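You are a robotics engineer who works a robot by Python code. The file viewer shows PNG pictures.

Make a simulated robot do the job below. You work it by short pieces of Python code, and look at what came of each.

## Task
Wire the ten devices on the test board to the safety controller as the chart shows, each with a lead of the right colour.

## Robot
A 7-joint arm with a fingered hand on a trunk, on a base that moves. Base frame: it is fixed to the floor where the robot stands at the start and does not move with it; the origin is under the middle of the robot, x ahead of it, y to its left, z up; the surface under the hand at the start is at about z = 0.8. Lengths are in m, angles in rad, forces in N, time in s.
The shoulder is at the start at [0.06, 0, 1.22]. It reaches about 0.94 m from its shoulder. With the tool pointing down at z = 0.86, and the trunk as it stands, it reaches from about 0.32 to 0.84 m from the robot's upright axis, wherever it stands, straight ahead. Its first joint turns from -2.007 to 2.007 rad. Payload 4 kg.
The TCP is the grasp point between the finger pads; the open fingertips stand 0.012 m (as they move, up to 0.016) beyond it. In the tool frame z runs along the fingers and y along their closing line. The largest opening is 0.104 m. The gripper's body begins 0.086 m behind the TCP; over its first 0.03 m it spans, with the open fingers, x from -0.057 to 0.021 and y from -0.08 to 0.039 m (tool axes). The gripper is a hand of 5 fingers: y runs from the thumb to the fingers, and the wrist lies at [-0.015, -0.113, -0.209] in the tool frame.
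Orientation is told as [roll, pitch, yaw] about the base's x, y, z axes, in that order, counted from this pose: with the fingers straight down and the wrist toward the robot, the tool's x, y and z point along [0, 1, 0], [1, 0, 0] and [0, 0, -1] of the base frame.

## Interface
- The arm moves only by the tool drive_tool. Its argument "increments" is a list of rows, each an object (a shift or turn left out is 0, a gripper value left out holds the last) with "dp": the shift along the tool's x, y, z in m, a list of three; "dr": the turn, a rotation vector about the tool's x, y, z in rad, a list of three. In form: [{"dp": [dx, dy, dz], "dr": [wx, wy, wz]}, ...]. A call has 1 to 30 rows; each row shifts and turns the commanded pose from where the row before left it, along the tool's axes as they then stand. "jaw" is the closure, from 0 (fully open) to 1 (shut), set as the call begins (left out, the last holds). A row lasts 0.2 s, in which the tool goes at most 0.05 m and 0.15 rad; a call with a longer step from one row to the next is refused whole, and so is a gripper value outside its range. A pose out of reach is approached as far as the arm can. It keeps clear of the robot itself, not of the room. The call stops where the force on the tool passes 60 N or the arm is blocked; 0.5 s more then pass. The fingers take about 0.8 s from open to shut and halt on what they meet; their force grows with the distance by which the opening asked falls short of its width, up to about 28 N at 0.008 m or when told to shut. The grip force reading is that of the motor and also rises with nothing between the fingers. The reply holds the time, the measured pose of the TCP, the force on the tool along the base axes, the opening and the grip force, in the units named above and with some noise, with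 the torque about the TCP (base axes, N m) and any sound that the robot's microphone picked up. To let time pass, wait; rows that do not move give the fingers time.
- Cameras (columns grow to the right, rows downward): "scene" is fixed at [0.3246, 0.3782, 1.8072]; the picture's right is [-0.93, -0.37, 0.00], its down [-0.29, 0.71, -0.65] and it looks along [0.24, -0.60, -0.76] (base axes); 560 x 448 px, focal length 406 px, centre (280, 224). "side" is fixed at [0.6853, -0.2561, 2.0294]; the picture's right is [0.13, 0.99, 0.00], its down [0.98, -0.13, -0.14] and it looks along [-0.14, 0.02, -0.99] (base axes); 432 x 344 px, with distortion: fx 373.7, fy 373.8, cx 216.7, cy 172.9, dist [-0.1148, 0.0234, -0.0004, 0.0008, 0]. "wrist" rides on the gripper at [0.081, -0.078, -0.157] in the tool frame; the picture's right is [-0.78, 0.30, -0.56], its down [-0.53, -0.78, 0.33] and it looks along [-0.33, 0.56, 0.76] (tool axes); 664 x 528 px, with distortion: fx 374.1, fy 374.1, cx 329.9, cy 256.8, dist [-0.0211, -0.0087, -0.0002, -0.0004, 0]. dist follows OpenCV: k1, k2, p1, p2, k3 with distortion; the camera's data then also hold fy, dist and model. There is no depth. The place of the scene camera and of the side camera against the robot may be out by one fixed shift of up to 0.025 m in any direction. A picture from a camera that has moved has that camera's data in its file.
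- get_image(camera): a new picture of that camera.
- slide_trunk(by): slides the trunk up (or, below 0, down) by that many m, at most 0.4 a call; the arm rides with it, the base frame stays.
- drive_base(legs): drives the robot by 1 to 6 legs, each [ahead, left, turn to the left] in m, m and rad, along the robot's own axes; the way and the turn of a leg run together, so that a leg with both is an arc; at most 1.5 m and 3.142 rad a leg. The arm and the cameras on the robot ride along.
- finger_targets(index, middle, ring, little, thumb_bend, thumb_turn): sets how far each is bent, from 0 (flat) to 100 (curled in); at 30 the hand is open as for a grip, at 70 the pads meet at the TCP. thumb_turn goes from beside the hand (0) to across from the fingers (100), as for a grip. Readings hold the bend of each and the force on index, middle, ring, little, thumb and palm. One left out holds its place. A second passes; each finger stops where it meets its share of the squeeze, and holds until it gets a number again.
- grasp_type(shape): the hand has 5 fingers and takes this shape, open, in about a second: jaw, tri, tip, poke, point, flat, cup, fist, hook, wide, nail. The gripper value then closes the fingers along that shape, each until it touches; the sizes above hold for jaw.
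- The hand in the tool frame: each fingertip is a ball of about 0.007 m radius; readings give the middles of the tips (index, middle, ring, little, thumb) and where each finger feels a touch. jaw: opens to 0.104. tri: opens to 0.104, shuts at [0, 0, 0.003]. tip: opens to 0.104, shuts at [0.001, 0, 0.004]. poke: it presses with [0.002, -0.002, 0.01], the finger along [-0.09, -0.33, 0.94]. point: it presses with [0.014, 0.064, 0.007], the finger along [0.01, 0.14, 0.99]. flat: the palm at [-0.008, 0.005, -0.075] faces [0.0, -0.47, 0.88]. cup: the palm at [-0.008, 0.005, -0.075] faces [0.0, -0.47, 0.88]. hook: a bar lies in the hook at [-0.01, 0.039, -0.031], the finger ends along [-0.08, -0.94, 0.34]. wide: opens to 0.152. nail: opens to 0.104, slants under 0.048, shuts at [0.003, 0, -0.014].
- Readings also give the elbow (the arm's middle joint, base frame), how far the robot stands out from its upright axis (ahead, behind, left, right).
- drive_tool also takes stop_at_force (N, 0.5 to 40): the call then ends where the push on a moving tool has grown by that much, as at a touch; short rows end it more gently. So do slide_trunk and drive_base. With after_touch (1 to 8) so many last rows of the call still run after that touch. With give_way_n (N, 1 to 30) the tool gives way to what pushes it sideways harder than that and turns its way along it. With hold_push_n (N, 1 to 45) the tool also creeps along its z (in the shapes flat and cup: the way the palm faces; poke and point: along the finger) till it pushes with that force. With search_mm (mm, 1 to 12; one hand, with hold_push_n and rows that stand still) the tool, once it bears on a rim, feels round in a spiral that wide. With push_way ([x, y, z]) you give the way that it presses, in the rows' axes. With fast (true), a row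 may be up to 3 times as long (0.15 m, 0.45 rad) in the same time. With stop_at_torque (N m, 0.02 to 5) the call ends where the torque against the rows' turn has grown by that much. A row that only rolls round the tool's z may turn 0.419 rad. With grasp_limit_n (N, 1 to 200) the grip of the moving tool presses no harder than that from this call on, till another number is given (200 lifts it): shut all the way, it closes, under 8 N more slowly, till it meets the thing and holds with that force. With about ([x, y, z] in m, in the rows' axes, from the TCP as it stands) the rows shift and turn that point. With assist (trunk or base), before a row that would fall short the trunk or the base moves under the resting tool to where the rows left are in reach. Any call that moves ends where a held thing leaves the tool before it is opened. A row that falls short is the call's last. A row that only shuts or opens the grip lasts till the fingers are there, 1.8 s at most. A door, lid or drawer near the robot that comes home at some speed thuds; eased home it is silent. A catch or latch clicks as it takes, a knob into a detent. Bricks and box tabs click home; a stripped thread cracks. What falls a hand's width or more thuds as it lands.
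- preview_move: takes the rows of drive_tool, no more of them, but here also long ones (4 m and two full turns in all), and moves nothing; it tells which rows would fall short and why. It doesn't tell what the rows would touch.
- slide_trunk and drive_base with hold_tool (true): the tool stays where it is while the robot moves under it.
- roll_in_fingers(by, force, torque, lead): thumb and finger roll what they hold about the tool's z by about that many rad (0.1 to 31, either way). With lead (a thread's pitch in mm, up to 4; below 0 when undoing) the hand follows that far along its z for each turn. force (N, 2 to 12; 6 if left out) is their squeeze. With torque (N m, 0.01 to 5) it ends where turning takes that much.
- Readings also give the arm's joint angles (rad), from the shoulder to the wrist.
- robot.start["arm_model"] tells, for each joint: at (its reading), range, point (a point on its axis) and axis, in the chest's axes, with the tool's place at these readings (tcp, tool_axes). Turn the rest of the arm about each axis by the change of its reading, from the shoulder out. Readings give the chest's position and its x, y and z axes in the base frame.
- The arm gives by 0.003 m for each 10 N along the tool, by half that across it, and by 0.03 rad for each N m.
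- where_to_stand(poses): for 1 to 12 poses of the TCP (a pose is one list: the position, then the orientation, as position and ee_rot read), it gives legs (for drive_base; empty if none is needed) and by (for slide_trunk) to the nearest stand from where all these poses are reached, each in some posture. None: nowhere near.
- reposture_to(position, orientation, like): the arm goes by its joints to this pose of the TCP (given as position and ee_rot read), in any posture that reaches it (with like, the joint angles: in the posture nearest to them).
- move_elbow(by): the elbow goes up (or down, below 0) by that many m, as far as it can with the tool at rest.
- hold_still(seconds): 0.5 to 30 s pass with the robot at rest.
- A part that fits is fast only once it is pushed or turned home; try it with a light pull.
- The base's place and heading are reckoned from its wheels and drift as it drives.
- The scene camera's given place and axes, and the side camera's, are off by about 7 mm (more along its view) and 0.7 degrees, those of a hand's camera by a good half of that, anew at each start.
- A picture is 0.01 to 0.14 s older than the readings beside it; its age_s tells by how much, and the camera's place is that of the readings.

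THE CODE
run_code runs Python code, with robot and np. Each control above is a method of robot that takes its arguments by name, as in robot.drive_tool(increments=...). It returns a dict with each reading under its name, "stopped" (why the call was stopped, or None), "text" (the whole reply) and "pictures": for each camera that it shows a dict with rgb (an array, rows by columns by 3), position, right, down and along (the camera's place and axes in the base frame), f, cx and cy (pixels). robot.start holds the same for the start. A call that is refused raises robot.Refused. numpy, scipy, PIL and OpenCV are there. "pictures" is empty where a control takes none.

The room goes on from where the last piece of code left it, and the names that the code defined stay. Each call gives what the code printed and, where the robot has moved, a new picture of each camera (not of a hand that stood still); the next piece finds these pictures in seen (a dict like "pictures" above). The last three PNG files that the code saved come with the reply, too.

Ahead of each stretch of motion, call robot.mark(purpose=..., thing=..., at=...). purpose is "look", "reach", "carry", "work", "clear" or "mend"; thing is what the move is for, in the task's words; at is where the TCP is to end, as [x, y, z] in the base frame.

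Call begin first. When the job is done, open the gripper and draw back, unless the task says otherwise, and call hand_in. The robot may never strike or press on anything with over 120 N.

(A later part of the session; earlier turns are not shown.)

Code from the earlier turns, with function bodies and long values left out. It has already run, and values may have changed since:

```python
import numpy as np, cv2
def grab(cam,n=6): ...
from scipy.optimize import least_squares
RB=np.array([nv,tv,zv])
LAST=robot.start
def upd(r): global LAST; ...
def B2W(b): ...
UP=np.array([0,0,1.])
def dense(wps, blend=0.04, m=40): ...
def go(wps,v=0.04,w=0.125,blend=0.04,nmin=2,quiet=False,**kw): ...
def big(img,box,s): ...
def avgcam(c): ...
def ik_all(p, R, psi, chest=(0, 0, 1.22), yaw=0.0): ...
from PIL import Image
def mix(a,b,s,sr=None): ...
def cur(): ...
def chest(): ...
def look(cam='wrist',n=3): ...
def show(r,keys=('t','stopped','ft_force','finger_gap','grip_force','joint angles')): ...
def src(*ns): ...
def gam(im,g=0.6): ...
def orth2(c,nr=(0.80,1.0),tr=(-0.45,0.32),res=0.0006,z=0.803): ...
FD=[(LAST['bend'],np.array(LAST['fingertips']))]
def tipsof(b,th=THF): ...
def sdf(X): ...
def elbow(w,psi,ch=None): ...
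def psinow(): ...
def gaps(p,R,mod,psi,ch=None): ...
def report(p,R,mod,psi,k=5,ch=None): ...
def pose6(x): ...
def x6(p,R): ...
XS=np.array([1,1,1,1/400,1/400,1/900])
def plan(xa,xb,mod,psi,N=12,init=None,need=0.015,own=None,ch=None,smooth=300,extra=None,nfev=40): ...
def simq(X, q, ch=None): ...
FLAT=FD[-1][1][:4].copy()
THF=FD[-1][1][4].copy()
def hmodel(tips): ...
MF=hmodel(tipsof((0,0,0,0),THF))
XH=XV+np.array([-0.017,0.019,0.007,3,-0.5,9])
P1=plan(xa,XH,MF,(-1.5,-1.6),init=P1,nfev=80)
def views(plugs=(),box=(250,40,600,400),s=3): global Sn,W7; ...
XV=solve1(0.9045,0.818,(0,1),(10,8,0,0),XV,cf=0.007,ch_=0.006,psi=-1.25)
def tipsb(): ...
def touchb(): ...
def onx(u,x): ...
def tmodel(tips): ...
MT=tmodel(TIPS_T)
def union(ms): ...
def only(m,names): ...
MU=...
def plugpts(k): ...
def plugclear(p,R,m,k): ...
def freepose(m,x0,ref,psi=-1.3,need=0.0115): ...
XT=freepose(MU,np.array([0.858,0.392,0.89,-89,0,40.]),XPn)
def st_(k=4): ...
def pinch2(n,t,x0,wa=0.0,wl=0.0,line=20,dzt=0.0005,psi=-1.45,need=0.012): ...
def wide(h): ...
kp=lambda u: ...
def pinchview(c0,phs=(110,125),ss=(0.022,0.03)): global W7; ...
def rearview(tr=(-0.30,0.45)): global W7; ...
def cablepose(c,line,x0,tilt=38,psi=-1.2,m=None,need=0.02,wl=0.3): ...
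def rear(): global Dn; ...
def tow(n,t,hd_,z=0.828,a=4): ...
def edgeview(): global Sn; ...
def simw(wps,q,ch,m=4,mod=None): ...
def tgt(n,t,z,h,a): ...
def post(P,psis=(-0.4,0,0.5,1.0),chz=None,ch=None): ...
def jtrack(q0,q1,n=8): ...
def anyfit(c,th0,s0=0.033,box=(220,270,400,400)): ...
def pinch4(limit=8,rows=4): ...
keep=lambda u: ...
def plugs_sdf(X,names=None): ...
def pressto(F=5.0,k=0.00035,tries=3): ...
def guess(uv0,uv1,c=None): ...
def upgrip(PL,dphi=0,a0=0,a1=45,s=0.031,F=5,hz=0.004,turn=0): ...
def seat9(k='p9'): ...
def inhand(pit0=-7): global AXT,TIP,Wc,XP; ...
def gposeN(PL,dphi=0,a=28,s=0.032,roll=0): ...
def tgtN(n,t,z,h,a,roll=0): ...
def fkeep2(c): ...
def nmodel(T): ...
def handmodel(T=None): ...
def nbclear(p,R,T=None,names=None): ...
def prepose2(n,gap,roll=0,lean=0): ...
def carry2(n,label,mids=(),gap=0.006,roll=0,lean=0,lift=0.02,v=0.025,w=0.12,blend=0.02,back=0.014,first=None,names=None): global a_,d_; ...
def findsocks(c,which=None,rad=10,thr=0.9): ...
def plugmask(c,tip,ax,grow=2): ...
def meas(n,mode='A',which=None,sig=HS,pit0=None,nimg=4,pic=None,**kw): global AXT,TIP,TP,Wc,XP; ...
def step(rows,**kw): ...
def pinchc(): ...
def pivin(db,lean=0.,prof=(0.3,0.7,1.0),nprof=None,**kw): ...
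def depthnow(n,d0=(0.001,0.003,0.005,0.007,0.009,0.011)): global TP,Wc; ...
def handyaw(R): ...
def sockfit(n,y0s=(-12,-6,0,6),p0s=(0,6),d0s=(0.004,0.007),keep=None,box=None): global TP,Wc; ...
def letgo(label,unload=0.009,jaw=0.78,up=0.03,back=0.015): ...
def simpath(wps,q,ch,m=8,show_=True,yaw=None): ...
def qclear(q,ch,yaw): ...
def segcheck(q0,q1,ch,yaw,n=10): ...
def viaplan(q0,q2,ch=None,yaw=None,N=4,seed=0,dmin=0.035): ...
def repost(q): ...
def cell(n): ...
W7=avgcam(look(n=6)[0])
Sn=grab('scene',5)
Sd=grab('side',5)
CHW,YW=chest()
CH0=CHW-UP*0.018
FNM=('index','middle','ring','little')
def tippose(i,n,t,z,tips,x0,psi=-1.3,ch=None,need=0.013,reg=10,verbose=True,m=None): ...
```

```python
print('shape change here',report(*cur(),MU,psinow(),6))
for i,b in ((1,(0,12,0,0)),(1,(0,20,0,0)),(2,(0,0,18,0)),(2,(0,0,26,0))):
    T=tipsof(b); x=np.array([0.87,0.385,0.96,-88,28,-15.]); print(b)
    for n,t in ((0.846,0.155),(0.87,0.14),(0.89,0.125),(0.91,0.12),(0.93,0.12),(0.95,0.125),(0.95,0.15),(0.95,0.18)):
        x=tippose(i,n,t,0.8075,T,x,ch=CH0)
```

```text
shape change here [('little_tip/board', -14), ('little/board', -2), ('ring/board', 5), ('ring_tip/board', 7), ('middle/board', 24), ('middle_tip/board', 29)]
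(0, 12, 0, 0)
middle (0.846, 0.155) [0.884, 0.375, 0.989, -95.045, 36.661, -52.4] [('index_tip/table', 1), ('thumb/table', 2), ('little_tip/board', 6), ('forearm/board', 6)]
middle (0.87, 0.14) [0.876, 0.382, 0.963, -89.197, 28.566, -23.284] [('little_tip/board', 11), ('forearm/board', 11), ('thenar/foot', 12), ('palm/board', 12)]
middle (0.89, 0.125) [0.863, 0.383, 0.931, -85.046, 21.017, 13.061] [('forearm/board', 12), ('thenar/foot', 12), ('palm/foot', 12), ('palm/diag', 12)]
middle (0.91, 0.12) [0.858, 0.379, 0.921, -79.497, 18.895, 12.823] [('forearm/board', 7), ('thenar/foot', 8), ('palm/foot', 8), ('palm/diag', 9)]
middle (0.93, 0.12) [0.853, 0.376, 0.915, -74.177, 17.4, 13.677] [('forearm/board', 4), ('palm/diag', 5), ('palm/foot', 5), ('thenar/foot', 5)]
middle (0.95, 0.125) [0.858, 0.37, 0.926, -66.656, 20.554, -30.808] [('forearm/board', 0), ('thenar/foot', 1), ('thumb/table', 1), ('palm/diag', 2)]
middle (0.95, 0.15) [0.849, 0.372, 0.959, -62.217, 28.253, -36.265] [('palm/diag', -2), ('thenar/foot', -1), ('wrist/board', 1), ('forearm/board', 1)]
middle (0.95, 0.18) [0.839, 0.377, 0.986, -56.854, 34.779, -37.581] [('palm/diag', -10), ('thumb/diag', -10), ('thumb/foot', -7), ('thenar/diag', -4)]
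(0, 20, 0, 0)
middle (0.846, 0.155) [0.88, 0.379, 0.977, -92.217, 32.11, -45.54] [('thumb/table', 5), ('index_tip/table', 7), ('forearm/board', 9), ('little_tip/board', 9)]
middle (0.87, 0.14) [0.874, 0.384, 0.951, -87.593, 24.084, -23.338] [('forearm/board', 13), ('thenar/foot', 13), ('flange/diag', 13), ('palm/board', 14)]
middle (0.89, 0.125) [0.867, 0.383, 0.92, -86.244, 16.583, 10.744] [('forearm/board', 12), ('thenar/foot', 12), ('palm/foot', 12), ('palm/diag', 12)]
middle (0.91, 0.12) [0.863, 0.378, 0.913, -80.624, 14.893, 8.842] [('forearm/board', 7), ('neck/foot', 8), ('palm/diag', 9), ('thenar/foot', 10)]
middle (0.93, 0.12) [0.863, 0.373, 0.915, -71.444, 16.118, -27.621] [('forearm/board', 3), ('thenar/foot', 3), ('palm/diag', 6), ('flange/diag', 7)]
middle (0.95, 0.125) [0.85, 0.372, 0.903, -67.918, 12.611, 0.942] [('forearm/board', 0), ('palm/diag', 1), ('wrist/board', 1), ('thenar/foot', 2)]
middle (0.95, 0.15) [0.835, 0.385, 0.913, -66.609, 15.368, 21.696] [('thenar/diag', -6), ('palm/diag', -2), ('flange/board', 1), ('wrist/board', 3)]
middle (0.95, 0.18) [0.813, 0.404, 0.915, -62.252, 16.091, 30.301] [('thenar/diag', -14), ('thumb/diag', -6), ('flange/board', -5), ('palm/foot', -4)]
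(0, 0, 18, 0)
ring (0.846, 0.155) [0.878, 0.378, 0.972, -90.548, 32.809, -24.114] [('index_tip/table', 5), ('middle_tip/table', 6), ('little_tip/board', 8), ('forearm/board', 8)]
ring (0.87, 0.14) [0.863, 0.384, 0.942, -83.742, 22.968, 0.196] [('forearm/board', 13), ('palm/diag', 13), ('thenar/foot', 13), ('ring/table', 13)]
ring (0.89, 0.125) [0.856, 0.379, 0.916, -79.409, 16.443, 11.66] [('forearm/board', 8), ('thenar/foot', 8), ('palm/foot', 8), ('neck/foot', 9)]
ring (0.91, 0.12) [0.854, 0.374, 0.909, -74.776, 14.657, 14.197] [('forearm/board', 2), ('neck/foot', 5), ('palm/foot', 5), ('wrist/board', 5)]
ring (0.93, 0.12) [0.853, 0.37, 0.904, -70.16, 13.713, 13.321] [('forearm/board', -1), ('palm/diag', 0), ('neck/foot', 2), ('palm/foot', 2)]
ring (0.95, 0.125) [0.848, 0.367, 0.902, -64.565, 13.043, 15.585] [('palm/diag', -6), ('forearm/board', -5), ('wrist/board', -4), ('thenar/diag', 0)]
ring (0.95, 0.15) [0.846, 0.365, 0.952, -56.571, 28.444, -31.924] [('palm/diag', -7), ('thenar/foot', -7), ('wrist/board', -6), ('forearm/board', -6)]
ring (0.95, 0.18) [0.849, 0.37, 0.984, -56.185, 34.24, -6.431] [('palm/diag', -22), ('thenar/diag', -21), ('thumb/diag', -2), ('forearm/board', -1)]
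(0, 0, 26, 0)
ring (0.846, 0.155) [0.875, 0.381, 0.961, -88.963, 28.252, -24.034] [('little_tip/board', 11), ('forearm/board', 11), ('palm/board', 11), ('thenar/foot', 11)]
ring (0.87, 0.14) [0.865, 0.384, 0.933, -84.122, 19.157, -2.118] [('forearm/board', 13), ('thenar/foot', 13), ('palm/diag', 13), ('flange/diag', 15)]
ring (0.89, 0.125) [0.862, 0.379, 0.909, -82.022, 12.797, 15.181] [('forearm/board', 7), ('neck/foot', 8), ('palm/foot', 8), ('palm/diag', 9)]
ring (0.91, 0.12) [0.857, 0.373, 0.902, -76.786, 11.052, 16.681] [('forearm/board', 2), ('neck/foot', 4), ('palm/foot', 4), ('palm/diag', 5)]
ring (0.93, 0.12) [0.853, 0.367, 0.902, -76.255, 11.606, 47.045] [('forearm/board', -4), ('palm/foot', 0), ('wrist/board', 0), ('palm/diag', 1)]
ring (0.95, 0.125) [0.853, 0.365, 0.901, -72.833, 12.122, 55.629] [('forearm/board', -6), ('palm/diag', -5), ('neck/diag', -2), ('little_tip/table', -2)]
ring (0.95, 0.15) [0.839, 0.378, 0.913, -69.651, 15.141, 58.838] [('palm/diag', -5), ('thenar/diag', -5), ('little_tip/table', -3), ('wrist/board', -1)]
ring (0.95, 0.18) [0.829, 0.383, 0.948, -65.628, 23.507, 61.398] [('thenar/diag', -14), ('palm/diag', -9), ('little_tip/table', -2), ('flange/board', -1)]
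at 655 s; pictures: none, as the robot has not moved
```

```python
def freepose2(m,ref,psi,ch=None,need=0.014,x0=None):
    def res(x):
        p,R=pose6(x); G,nm=gaps(p,R,m,psi,ch); G[0]+=0.003
        return np.r_[np.maximum(0,need-G).max(1)**1.5*3e4,(x-ref)*XS*25]
    s=least_squares(res,ref if x0 is None else x0,x_scale=[.01,.01,.01,3,3,5]); p,R=pose6(s.x); print(s.x.round(3).tolist(),'TCP',(RB@p).round(3),report(p,R,m,psi,6,ch)); return s.x
xa=x6(*cur())
XC=freepose2(MU,xa+[0.02,0.005,-0.03,-8,0,0],-1.0,CH0)
T20=tipsof((0,20,0,0)); M20=hmodel(T20)
X0=tippose(1,0.847,0.155,0.8075,T20,np.array([0.88,0.379,0.977,-92,32,-40.]),ch=CH0,psi=-1.3)
for ps in (-0.8,-1.0,-1.3,-1.6): print(ps,report(*pose6(X0),M20,ps,5,CH0))
print('flat at X0',report(*pose6(X0),MF,-1.3,6,CH0))
for ps in (-0.8,-1.0,-1.3,-1.6):
    print(ps,[q.round(2).tolist() for q,_ in [(a[0],0) for a in ik_all(*pose6(X0),ps,CH0,YW)][:2]])
print(robot.start['arm_model']['joints'] if 'joints' in robot.start['arm_model'] else robot.start['arm_model'])
```

```text
[0.825, 0.533, 1.079, -79.743, 44.985, 14.219] TCP [0.874 0.438 0.866] [('little_tip/board', 14), ('ring_tip/board', 14), ('wrist/sign', 15), ('ring/board', 16), ('forearm/sign', 24), ('little/board', 26)]
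middle (0.847, 0.155) [0.881, 0.379, 0.976, -92.216, 31.898, -44.841] [('thumb/table', 5), ('index_tip/table', 8), ('thenar/foot', 9), ('little_tip/board', 9)]
-0.8 [('middle_tip/table', 1), ('forearm/board', 3), ('thumb/table', 5), ('index_tip/table', 8), ('thenar/foot', 9)]
-1.0 [('middle_tip/table', 1), ('thumb/table', 5), ('forearm/board', 6), ('index_tip/table', 8), ('thenar/foot', 9)]
-1.3 [('middle_tip/table', 1), ('thumb/table', 5), ('index_tip/table', 8), ('thenar/foot', 9), ('little_tip/board', 9)]
-1.6 [('middle_tip/table', 1), ('thumb/table', 5), ('index_tip/table', 8), ('thenar/foot', 9), ('little_tip/board', 9)]
flat at X0 [('thumb/table', 5), ('index_tip/table', 8), ('thenar/foot', 9), ('little_tip/board', 9), ('forearm/board', 9), ('little/board', 11)]
-0.8 [[-0.92, 1.31, -0.82, 1.2, 0.11, 1.4, 1.24], [-0.92, 1.31, -0.82, 1.2, -3.03, -1.4, -1.9]]
-1.0 [[-0.99, 1.4, -1.0, 1.2, 0.29, 1.42, 1.13], [-0.99, 1.4, -1.0, 1.2, -2.85, -1.42, -2.01]]
-1.3 [[-1.06, 1.55, -1.26, 1.2, 0.56, 1.49, 0.97], [-1.06, 1.55, -1.26, 1.2, -2.58, -1.49, -2.17]]
-1.6 [[-1.09, 1.72, -1.5, 1.2, 0.81, 1.6, 0.84], [-1.09, 1.72, -1.5, 1.2, -2.33, -1.6, -2.3]]
{'at': [1.0643, 0.25936, 0.00262, 1.89944, 0.80756, 0.81315, -1.58406], 'range': [[-1.95477, 1.95477], [-0.31416, 2.70526], [-2.56563, 2.56563], [0.03491, 2.6529], [-2.86234, 2.86234], [-2.00713, 2.00713], [-3.00197, 3.00197]], 'point': [[0.0593, 0.0004, -0.0999], [0.0593, 0.0004, 0.0001], [0.0723, -0.0231, 0.1017], [0.1026, -0.0779, 0.3385], [0.1481, -0.1593, 0.2764], [0.2447, -0.3323, 0.1445], [0.2869, -0.3323, 0.0887]], 'axis': [[0.0006, -0.0003, -1.0], [0.8744, 0.4851, 0.0004], [0.1238, -0.2239, 0.9667], [0.8733, 0.4873, 0.001], [0.4061, -0.7266, -0.5542], [0.7983, -0.0131, 0.6022], [0.6022, -0.0004, -0.7983]], 'slides': [False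, False, False, False, False, False, False], 'tcp': [0.3583, -0.3174, -0.0646], 'tool_axes': [[0.0, 1.0, -0.0005], [1.0, 0.0, 0.0005], [0.0005, -0.0005, -1.0]]}
at 655 s; pictures: none, as the robot has not moved
```

```python
T26=tipsof((0,26,0,0)); M26=hmodel(T26)
X0=tippose(1,0.847,0.157,0.8075,T26,np.array([0.88,0.379,0.977,-92,32,-35.]),ch=CH0,psi=-1.3)
XH=tippose(1,0.852,0.165,0.826,T26,X0,ch=CH0,psi=-1.3,need=0.015)
P1=plan(XC,XH,M26,(-1.1,-1.25),init=[XC,[0.86,0.50,1.05,-88,41,0],[0.875,0.44,1.01,-91,35,-20],XH],ch=CH0,nfev=80,N=10)
q=ik_all(*pose6(XC),-1.1,CH0,YW)[0][0]
for q_,s_ in simq(list(P1[1:])+[X0],q,CH0)[::2]: print('   ',q_.round(2),round(s_,2))
print(elbow(B2W(XC[:3]),-1.1,CH0),LAST['elbow'])
for s in np.linspace(0,1,5): print(report(*mix(cur(),pose6(XC),s),MT,-0.5,3))
```

```text
middle (0.847, 0.157) [0.877, 0.382, 0.968, -90.536, 28.844, -40.599] [('thumb/table', 9), ('palm/board', 11), ('forearm/board', 11), ('little_tip/board', 11)]
middle (0.852, 0.165) [0.877, 0.401, 0.97, -89.133, 24.818, -41.046] [('palm/diag', 15), ('flange/board', 15), ('palm/board', 15), ('thenar/foot', 15)]
cost 36.0
[0.825, 0.533, 1.079, -79.743, 44.985, 14.219] [('little_tip/board', 14), ('ring_tip/board', 14), ('wrist/sign', 15)]
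[0.84, 0.528, 1.075, -78.721, 46.77, 4.942] [('little_tip/board', 14), ('wrist/sign', 20), ('little/board', 24)]
[0.851, 0.522, 1.07, -79.098, 46.472, -6.352] [('little_tip/board', 16), ('little/board', 20), ('wrist/sign', 27)]
[0.859, 0.514, 1.064, -80.851, 44.579, -18.711] [('little/board', 19), ('little_tip/board', 20), ('index_tip/diag', 32)]
[0.865, 0.504, 1.057, -83.292, 41.743, -30.751] [('index_tip/diag', 18), ('little/board', 20), ('little_tip/board', 21)]
[0.869, 0.491, 1.048, -85.793, 38.525, -41.055] [('middle_tip/foot', 14), ('index_tip/diag', 14), ('index/diag', 14)]
[0.872, 0.477, 1.036, -87.737, 35.41, -48.079] [('palm/board', 14), ('index/diag', 15), ('middle_tip/foot', 16)]
[0.875, 0.46, 1.022, -88.941, 32.118, -50.911] [('palm/board', 14), ('thumb/diag', 14), ('index/diag', 16)]
[0.877, 0.441, 1.006, -89.481, 28.899, -49.663] [('thumb/foot', 14), ('palm/diag', 14), ('palm/board', 14)]
[0.877, 0.421, 0.989, -89.419, 26.646, -45.962] [('palm/board', 14), ('palm/diag', 15), ('flange/board', 17)]
[0.877, 0.401, 0.97, -89.133, 24.818, -41.046] [('palm/diag', 15), ('flange/board', 15), ('palm/board', 15)]
    [-1.15  1.33 -1.11  0.94  0.55  1.44  1.87] -1.05
    [-1.08  1.33 -1.04  0.91  0.47  1.53  1.51] -0.99
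    [-1.05  1.34 -1.01  0.95  0.34  1.62  1.2 ] -0.97
    [-1.04  1.37 -1.01  1.02  0.26  1.63  1.05] -0.98
    [-1.03  1.42 -1.05  1.11  0.24  1.53  1.11] -1.04
    [-1.01  1.44 -1.04  1.2   0.3   1.41  1.18] -1.05
[0.587671   0.29415917 1.14962586] [0.5947, 0.2307, 1.2691]
[('wrist/sign', 29), ('palm/board', 32), ('ring/board', 34)]
[('wrist/sign', 26), ('forearm/sign', 35), ('palm/board', 38)]
[('wrist/sign', 22), ('forearm/sign', 31), ('palm/board', 44)]
[('wrist/sign', 18), ('forearm/sign', 27), ('flange/sign', 43)]
[('wrist/sign', 15), ('forearm/sign', 24), ('flange/sign', 39)]
at 655 s; pictures: none, as the robot has not moved
```

```python
robot.mark(purpose='reach',thing='grey lead behind the board',at=[float(x) for x in pose6(X0)[0]])
r=upd(robot.slide_trunk(by=-0.018)); show(r)
r=go([pose6(XC)],v=0.015,w=0.06,stop_at_force=8); st_()
if not r['stopped']:
    CHW,YW=chest(); dz=elbow(B2W(XC[:3]),-1.3)[2]-r['elbow'][2]; print('elbow by',dz)
    r=upd(robot.move_elbow(by=float(dz))); show(r); CHW,YW=chest(); print(report(*cur(),MU,psinow(),3))
    if not r['stopped']:
        r=upd(robot.grasp_type(shape='flat')); print(r['bend'],r['finger forces']); st_()
        for q_,s_ in simq(list(P1[1:])+[X0],np.array(LAST['joint angles']))[::2]: print('   ',q_.round(2),round(s_,2))
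```

```text
TCP(board) [0.8567 0.415  0.8854] {'t': 655.6, 'stopped': None, 'ft_force': [-0.2, 0.8, -0.5], 'finger_gap': 0.023, 'grip_force': 0.0, 'joint angles': [-1.054, 1.016, -0.541, 1.157, -0.147, 1.29, 2.224]}
rows 5 err mm [-1.7  0.3  0.4] deg 0.19
TCP(board) [0.8722 0.4382 0.8668] {'t': 657.4, 'stopped': None, 'ft_force': [1.1, 0.4, -0.6], 'finger_gap': 0.023, 'grip_force': 0.1, 'joint angles': [-0.997, 1.108, -0.522, 1.002, -0.056, 1.358, 2.33]}
x [0.823, 0.533, 1.08, -79.574, 44.932, 14.204] psi -0.48 chest z 1.069 [('wrist/sign', 15), ('forearm/sign', 24), ('flange/sign', 39), ('index_tip/table', 54)] F [ 1.   0.7 -0.6] ff [0.0, 0.0, 0.1, 0.1, 0.0, 0.0]
elbow by -0.10772594519281586
TCP(board) [0.8727 0.4386 0.8664] {'t': 659.1, 'stopped': None, 'ft_force': [0.0, -0.1, -0.2], 'finger_gap': 0.023, 'grip_force': 0.0, 'joint angles': [-1.244, 1.443, -1.379, 1.0, 0.78, 1.506, 1.939]}
[('ring_tip/board', 13), ('wrist/sign', 14), ('little_tip/board', 14)]
[4.0, 4.0, 4.0, 11.0, 71.0, 15.0] [0.0, 0.0, 0.0, 0.1, 0.0, 0.0]
x [0.823, 0.533, 1.079, -79.517, 44.932, 14.204] psi -1.33 chest z 1.067 [('wrist/sign', 15), ('ring_tip/board', 16), ('little_tip/board', 18), ('ring/board', 19)] F [-0.3 -0.4 -0.1] ff [0.0, 0.0, 0.0, 0.1, 0.0, 0.0]
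    [-1.18  1.44 -1.33  0.94  0.78  1.52  1.79] -1.3
    [-1.12  1.43 -1.27  0.9   0.69  1.59  1.42] -1.24
    [-1.1   1.44 -1.24  0.95  0.56  1.67  1.09] -1.22
    [-1.09  1.48 -1.24  1.02  0.47  1.67  0.93] -1.24
    [-1.08  1.54 -1.27  1.11  0.45  1.58  0.99] -1.3
    [-1.07  1.57 -1.26  1.19  0.52  1.47  1.05] -1.31
at 660 s; pictures: scene, wrist, side
```

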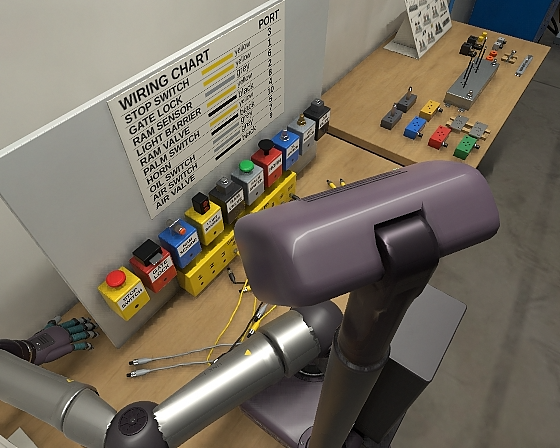

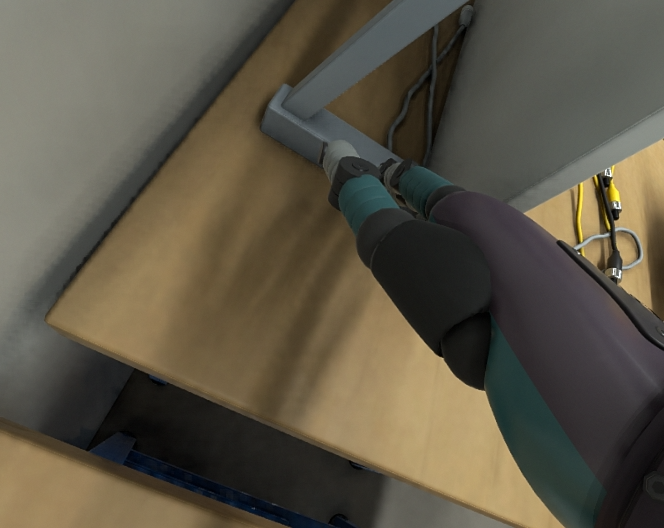

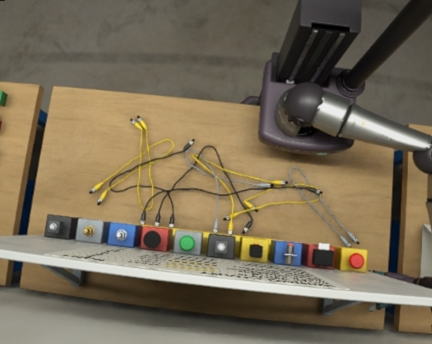

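```python
r=upd(robot.finger_targets(middle=27)); TN=np.array(r['fingertips']); print(r['bend'],TN.round(4).tolist(),T26[1].round(4))
MN=hmodel(TN); CHW,YW=chest()
print(sorted([(report(p,R,MN,-1.25,1)[0][::-1],i) for i,(p,R) in enumerate(dense([pose6(x) for x in P1],0.008,m=3))])[:5])
r=go([pose6(x) for x in P1[1:]],v=0.012,w=0.07,blend=0.012,stop_at_force=6); st_(6); print(tipsb())
W7=avgcam(look(n=6)[0]); Image.fromarray(gam(W7['rgb'])).resize((1328,1056),Image.BICUBIC).save('a.png')
Image.fromarray(orth2(W7,nr=(0.80,0.98),tr=(-0.15,0.32),res=0.0004)).save('b.png')
```

```text
[0.0, 21.0, 0.0, 0.0, 70.0, 4.0] [[0.012, 0.0969, -0.024], [-0.011, 0.0747, 0.0027], [-0.0326, 0.0978, -0.0236], [-0.0551, 0.0749, -0.0358], [0.0413, 0.0556, -0.0466]] [-0.011   0.0659  0.0032]
[((10, 'little_tip/board'), 2), ((11, 'little_tip/board'), 1), ((11, 'little_tip/board'), 3), ((11, 'little_tip/board'), 4), ((12, 'little_tip/board'), 0)]
rows 28 err mm [-0.6 -0.9 -1.5] deg 0.32
TCP(board) [0.8327 0.2269 0.8112] {'t': 672.1, 'stopped': None, 'ft_force': [-0.5, -1.1, 0.1], 'finger_gap': 0.0395, 'grip_force': 0.0, 'joint angles': [-1.08, 1.604, -1.29, 1.143, 0.497, 1.517, 1.058]}
x [0.877, 0.4, 0.969, -89.428, 24.821, -40.992] psi -1.34 chest z 1.075 [('thenar/foot', 14), ('palm/board', 14), ('flange/board', 15), ('palm/diag', 15), ('thumb/foot', 16), ('middle_tip/table', 18)] F [-0.2 -1.2  0.1] ff [0.0, 0.1, 0.0, 0.1, 0.0, 0.0]
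[[0.8953 0.1524 0.8364]
 [0.8509 0.1656 0.8249]
 [0.8619 0.1395 0.863 ]
 [0.8413 0.1584 0.883 ]
 [0.9109 0.2053 0.8307]]
at 672 s; pictures: scene, wrist, side, a.png, b.png
```

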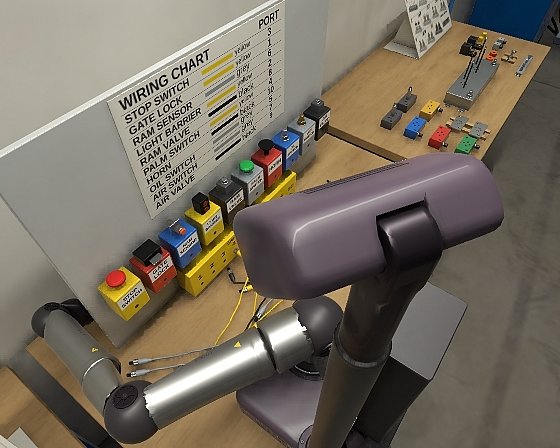

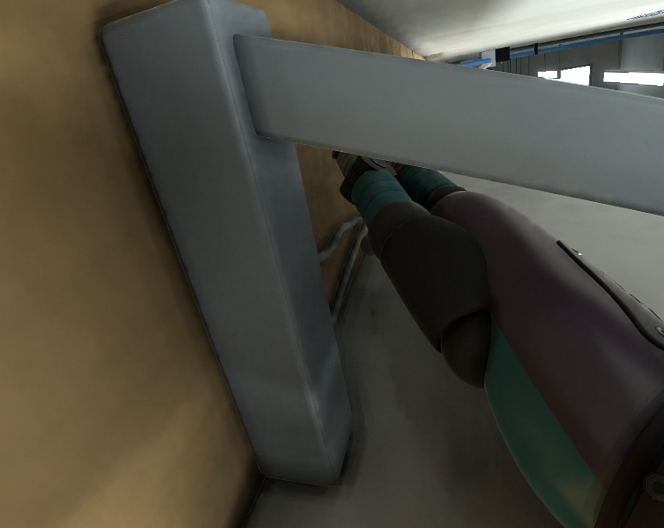

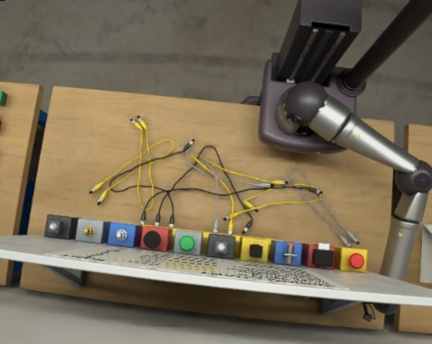

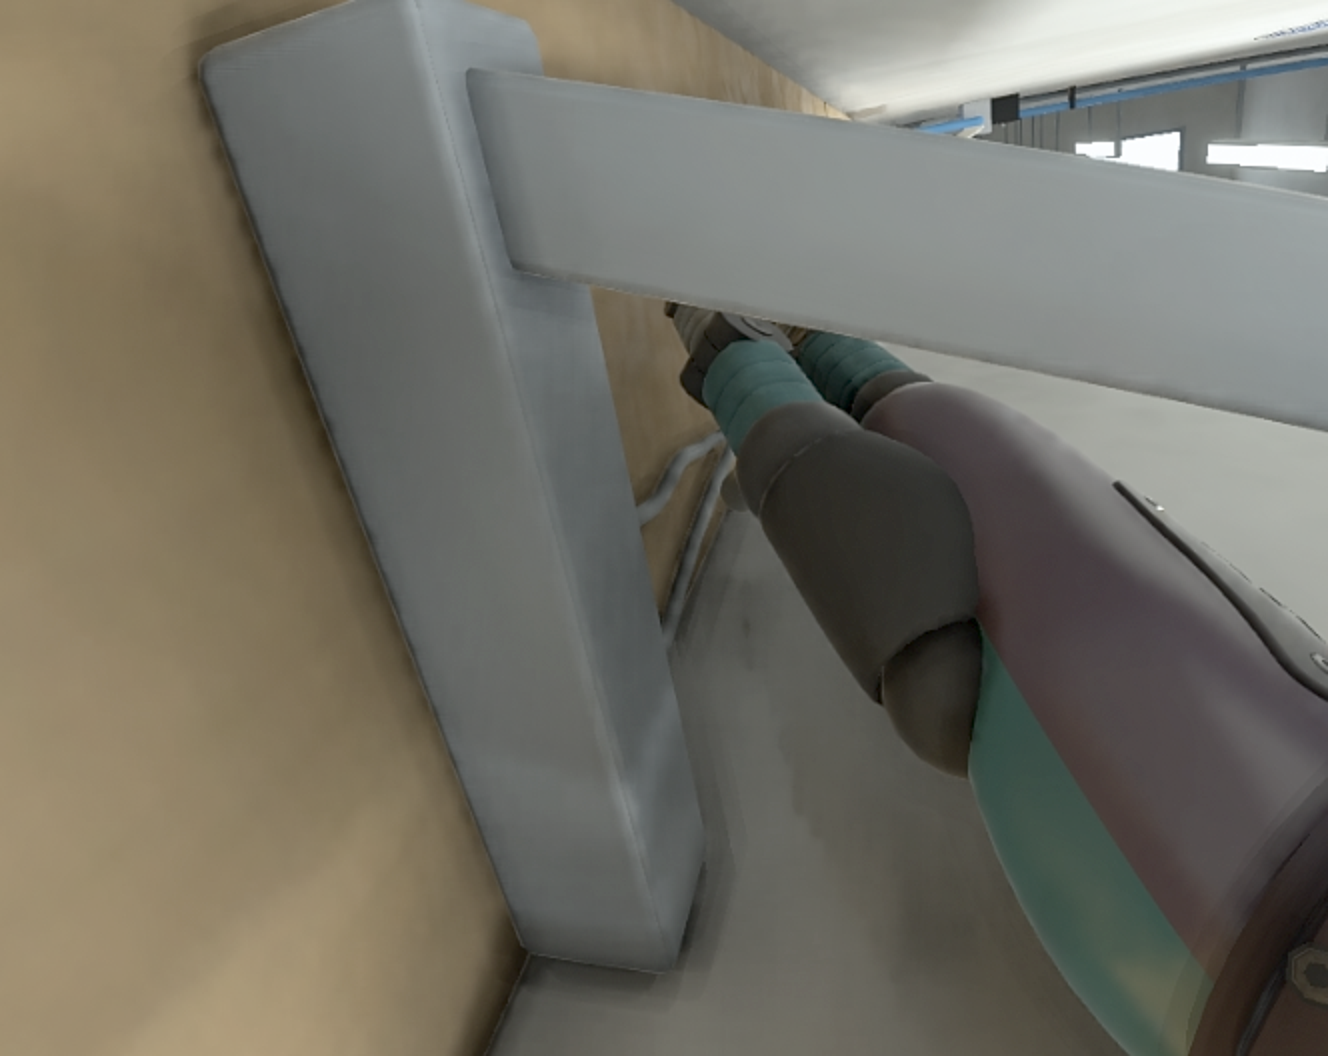

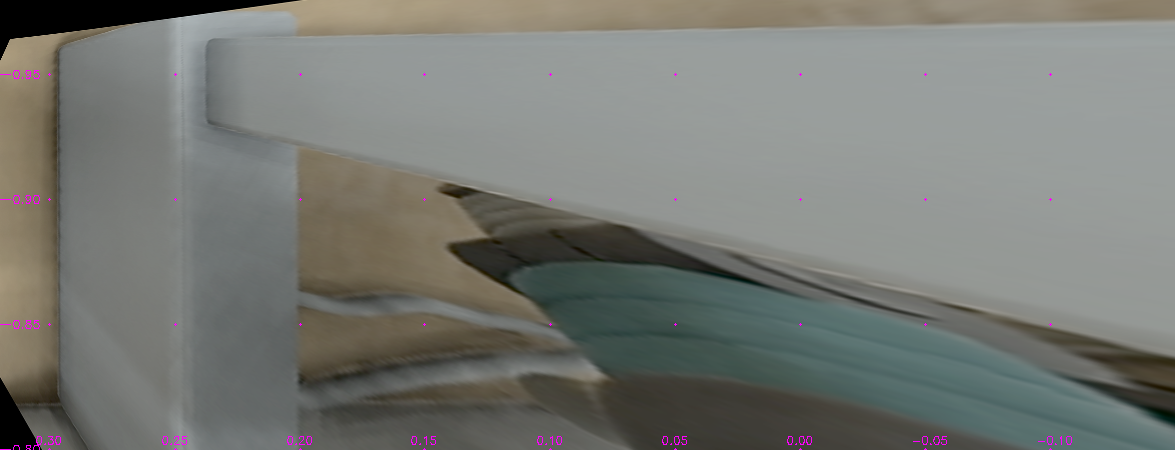

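```python
CHW,YW=chest(); TN=np.array(LAST['fingertips']); MN=hmodel(TN); print(LAST['bend'],TN[1])
X0=tippose(1,0.8455,0.158,0.8068,TN,X0)
Xm=tippose(1,0.8465,0.159,0.814,TN,X0)
x=X0; SW=[]
for n,t in ((0.855,0.154),(0.865,0.150),(0.875,0.146),(0.885,0.143),(0.895,0.141),(0.903,0.141)):
    x=tippose(1,n,t,0.8068,TN,x,reg=40); SW.append(x)
r=go([pose6(Xm),pose6(X0)],v=0.005,w=0.03,blend=0.004,stop_at_force=2.5); st_(6); print(tipsb()[1],touchb(),r['bend'])
def zoomw(box=(250,130,450,330),s=5,name='a.png',g=0.5):
    global W7
    W7=avgcam(look(n=6)[0]); Image.fromarray(gam(big(W7['rgb'],box,s),g)).save(name)
zoomw()
```

```text
[0.0, 27.0, 0.0, 0.0, 34.0, 6.0] [-0.011   0.0645  0.0024]
middle (0.8455, 0.158) [0.877, 0.38, 0.968, -90.796, 29.078, -40.149] [('thumb/table', 8), ('forearm/board', 10), ('palm/board', 10), ('index_tip/table', 11)]
middle (0.8465, 0.159) [0.878, 0.385, 0.97, -90.379, 28.259, -43.521] [('thumb/table', 12), ('palm/board', 13), ('flange/diag', 13), ('thenar/foot', 13)]
middle (0.855, 0.154) [0.877, 0.384, 0.959, -89.339, 26.208, -33.289] [('forearm/board', 12), ('palm/board', 12), ('thenar/foot', 13), ('thumb/table', 13)]
middle (0.865, 0.15) [0.874, 0.384, 0.954, -86.767, 24.544, -30.064] [('flange/diag', 13), ('forearm/board', 13), ('thenar/foot', 13), ('thumb/table', 15)]
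middle (0.875, 0.146) [0.871, 0.384, 0.947, -84.417, 22.611, -25.773] [('flange/diag', 13), ('forearm/board', 13), ('thenar/foot', 13), ('palm/diag', 14)]
middle (0.885, 0.143) [0.867, 0.384, 0.941, -81.967, 20.675, -20.484] [('forearm/board', 12), ('thenar/foot', 13), ('palm/diag', 13), ('flange/diag', 14)]
middle (0.895, 0.141) [0.859, 0.384, 0.933, -79.376, 18.527, -12.206] [('forearm/board', 12), ('flange/board', 12), ('palm/diag', 12), ('thenar/foot', 12)]
middle (0.903, 0.141) [0.856, 0.389, 0.92, -80.844, 15.246, 10.446] [('palm/diag', 11), ('flange/board', 12), ('thenar/diag', 12), ('thenar/foot', 12)]
rows 6 err mm [1.3 0.2 2.1] deg 0.51
TCP(board) [0.8307 0.221  0.7995] {'t': 674.2, 'stopped': "stopped in row 6: the force on the tool changed by as much as was asked; the commanded pose now lies on the row's line, as far along as the tool got", 'ft_force': [0.5, -0.9, 1.1], 'finger_gap': 0.0395, 'grip_force': 1.1, 'joint angles': [-1.07, 1.583, -1.262, 1.19, 0.539, 1.468, 1.056]}
x [0.878, 0.382, 0.969, -90.696, 28.67, -40.388] psi -1.30 chest z 1.075 [('middle_tip/table', 1), ('thumb/table', 10), ('forearm/board', 11), ('palm/board', 11), ('flange/diag', 12), ('thenar/foot', 12)] F [ 0.7 -0.8  1.1] ff [0.0, 2.1, 0.0, 0.0, 0.1, 0.1]
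[0.8458 0.158  0.8077] [None, [0.8467, 0.1533, 0.8006], None, None, None] [0.0, 27.0, 0.0, 0.0, 34.0, 6.0]
at 674 s; pictures: scene, wrist, side, a.png
```

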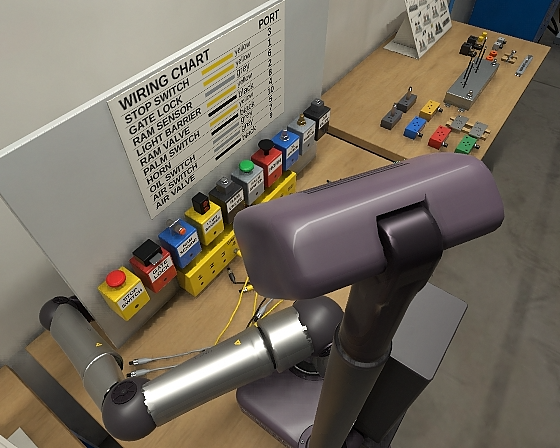

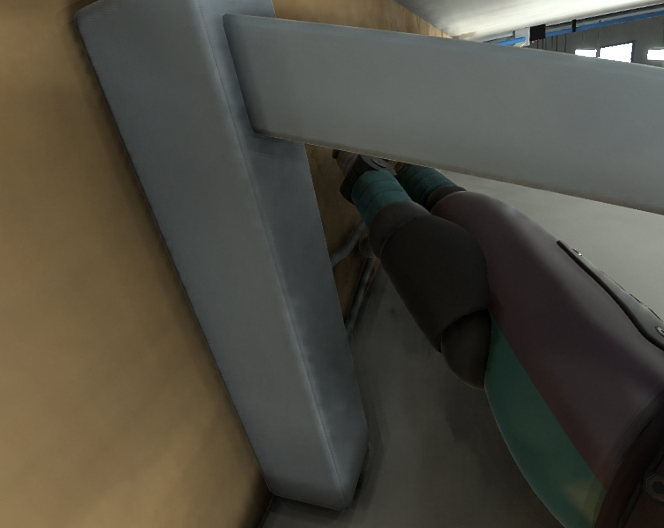

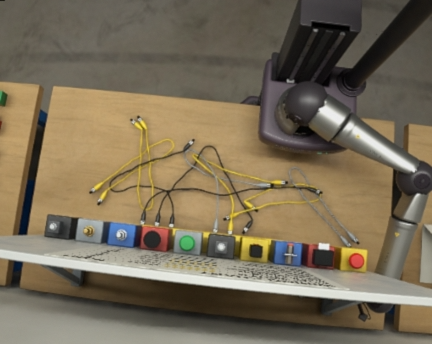

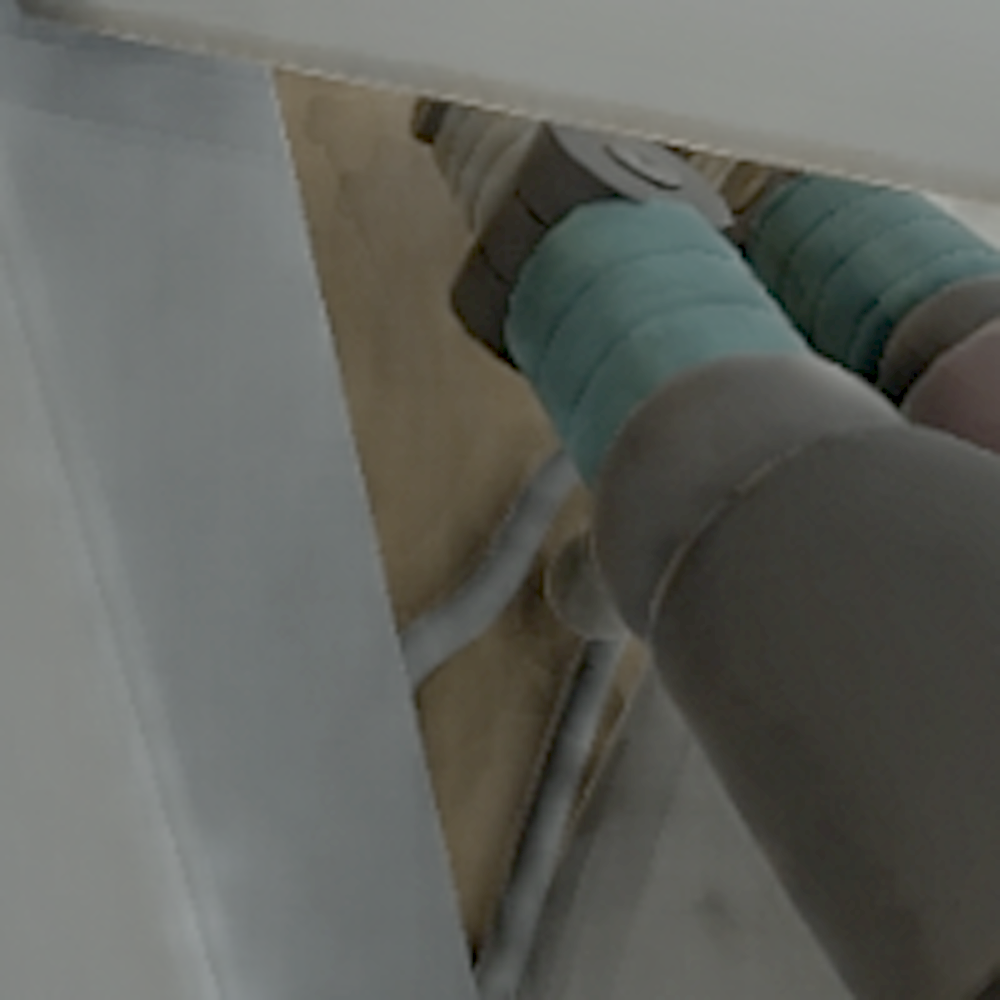

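```python
x=x6(*cur()); SW=[]
for n,t,ro in ((0.855,0.155,-33),(0.865,0.152,-25),(0.875,0.149,-16),(0.885,0.146,-7),(0.893,0.144,1),(0.901,0.143,8)):
    x0=x.copy(); x0[5]=ro; x=tippose(1,n,t,0.8079,TN,x0,reg=40); SW.append(x)
robot.mark(purpose='work',thing='grey lead behind the board',at=[float(v) for v in pose6(SW[-1])[0]])
r=go([pose6(x) for x in SW[:3]],v=0.005,w=0.05,blend=0.004,stop_at_force=5); st_(4); print(tipsb()[1],touchb(),r['bend'])
zoomw()
```

```text
middle (0.855, 0.155) [0.877, 0.384, 0.962, -89.364, 26.499, -33.353] [('forearm/board', 13), ('palm/board', 13), ('flange/diag', 13), ('thenar/foot', 14)]
middle (0.865, 0.152) [0.873, 0.384, 0.958, -87.512, 24.819, -24.168] [('flange/diag', 13), ('forearm/board', 13), ('palm/board', 13), ('palm/diag', 16)]
middle (0.875, 0.149) [0.87, 0.384, 0.953, -85.864, 23.052, -15.183] [('flange/diag', 13), ('palm/diag', 13), ('forearm/board', 13), ('palm/board', 15)]
middle (0.885, 0.146) [0.862, 0.385, 0.946, -83.245, 21.026, -6.406] [('palm/diag', 12), ('forearm/board', 13), ('flange/board', 13), ('flange/diag', 15)]
middle (0.893, 0.144) [0.859, 0.388, 0.934, -82.035, 18.07, 0.734] [('palm/diag', 12), ('flange/board', 12), ('thenar/diag', 14), ('forearm/board', 15)]
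middle (0.901, 0.143) [0.856, 0.391, 0.922, -80.526, 15.504, 5.321] [('thenar/diag', 11), ('palm/diag', 11), ('flange/board', 12), ('thenar/foot', 12)]
rows 11 err mm [-1.8 -0.2  0.6] deg 0.16
TCP(board) [0.8695 0.2113 0.7893] {'t': 677.0, 'stopped': None, 'ft_force': [-0.9, 0.2, 2.3], 'finger_gap': 0.0395, 'grip_force': 1.1, 'joint angles': [-1.105, 1.672, -1.347, 1.206, 0.593, 1.356, 1.415]}
x [0.868, 0.384, 0.954, -85.877, 23.181, -15.288] psi -1.43 chest z 1.075 [('middle_tip/table', 0), ('forearm/board', 12), ('flange/diag', 13), ('palm/board', 13)] F [-0.9 -0.   2.3] ff [0.0, 1.7, 0.1, 0.0, 0.1, 0.1]
[0.8754 0.149  0.8068] [None, [0.8787, 0.1442, 0.801], None, None, None] [0.0, 27.0, 0.0, 0.0, 34.0, 6.0]
at 677 s; pictures: scene, wrist, side, a.png
```

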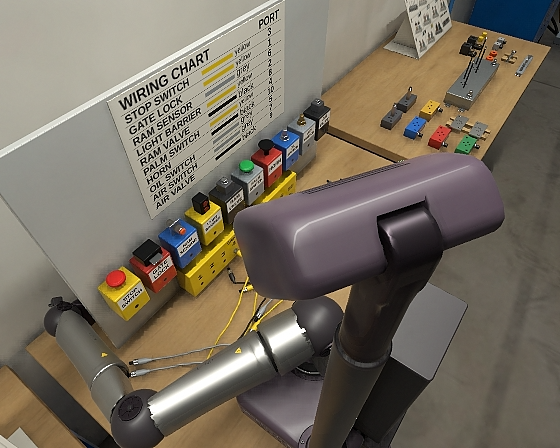

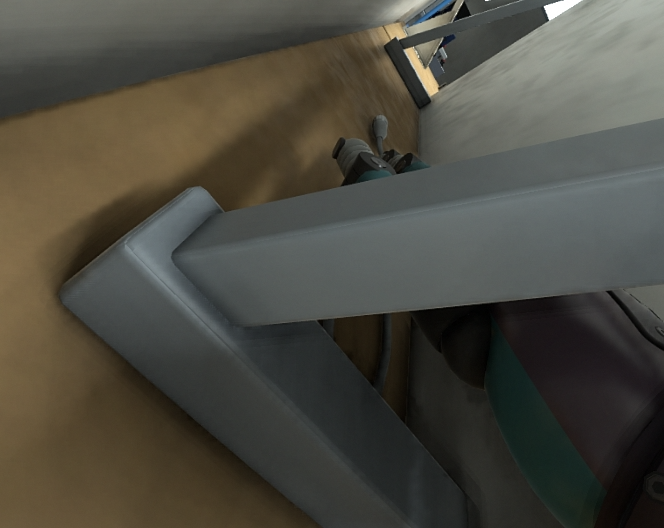

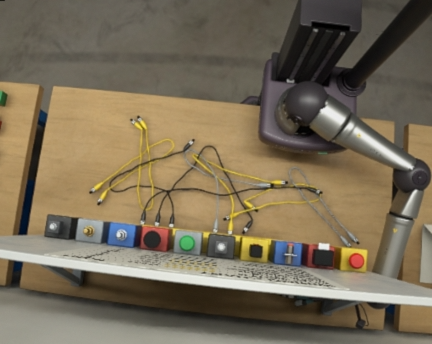

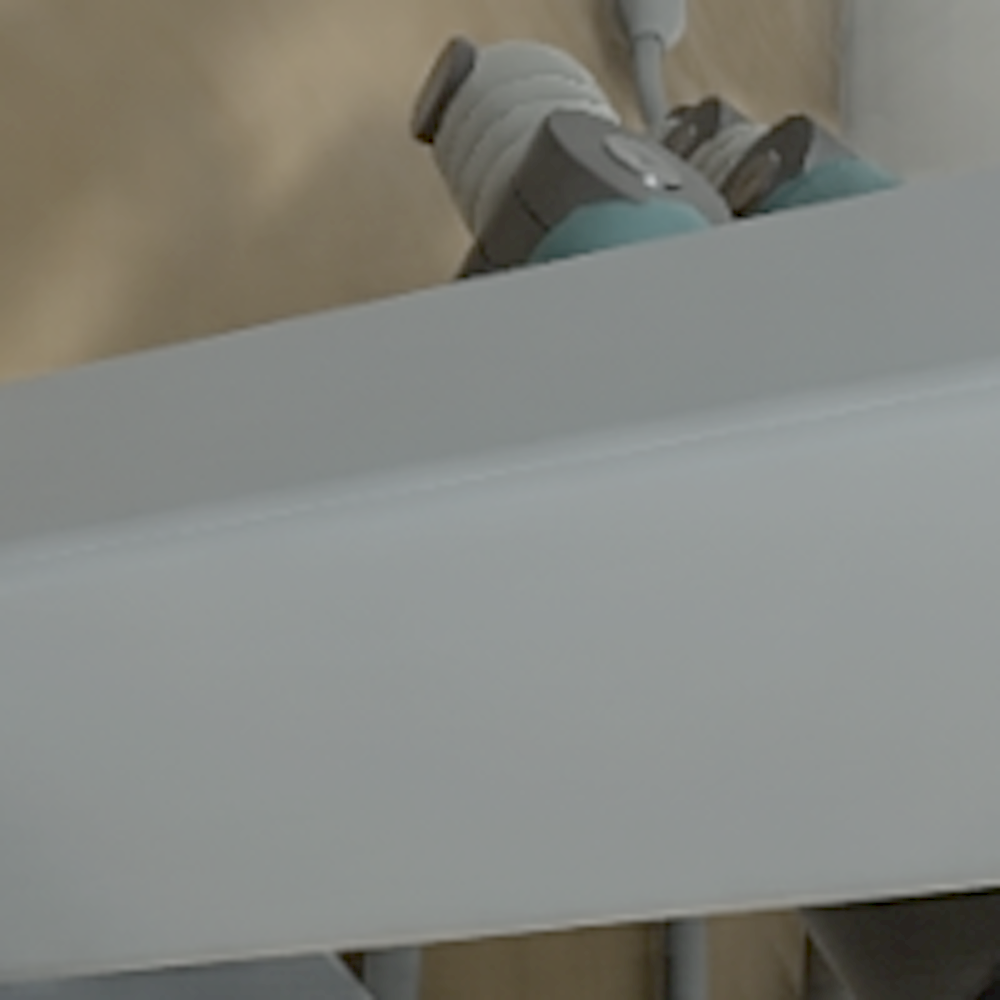

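```python
r=go([(p+UP*0.0003,R) for p,R in [pose6(x) for x in SW[3:]]],v=0.005,w=0.05,blend=0.004,stop_at_force=5); st_(4); print(tipsb()[1],touchb(),r['bend'])
zoomw((230,60,480,400),3)
Image.fromarray(orth2(W7,nr=(0.80,0.98),tr=(-0.15,0.32),res=0.0004)).save('b.png')
```

```text
rows 10 err mm [ 0.9  1.6 -2.3] deg 0.18
TCP(board) [0.9075 0.2051 0.7815] {'t': 679.9, 'stopped': None, 'ft_force': [-0.1, -0.2, 0.7], 'finger_gap': 0.0395, 'grip_force': 0.2, 'joint angles': [-1.148, 1.813, -1.447, 1.201, 0.634, 1.255, 1.737]}
x [0.857, 0.392, 0.92, -80.564, 15.476, 5.488] psi -1.60 chest z 1.076 [('middle_tip/table', -1), ('thenar/foot', 10), ('thenar/diag', 11), ('palm/diag', 11)] F [-0.  -0.2  0.7] ff [0.0, 0.5, 0.1, 0.1, 0.0, 0.1]
[0.9035 0.1447 0.8063] [None, [0.904, 0.1446, 0.7998], None, None, None] [0.0, 27.0, 0.0, 0.0, 34.0, 6.0]
at 680 s; pictures: scene, wrist, side, a.png, b.png
```

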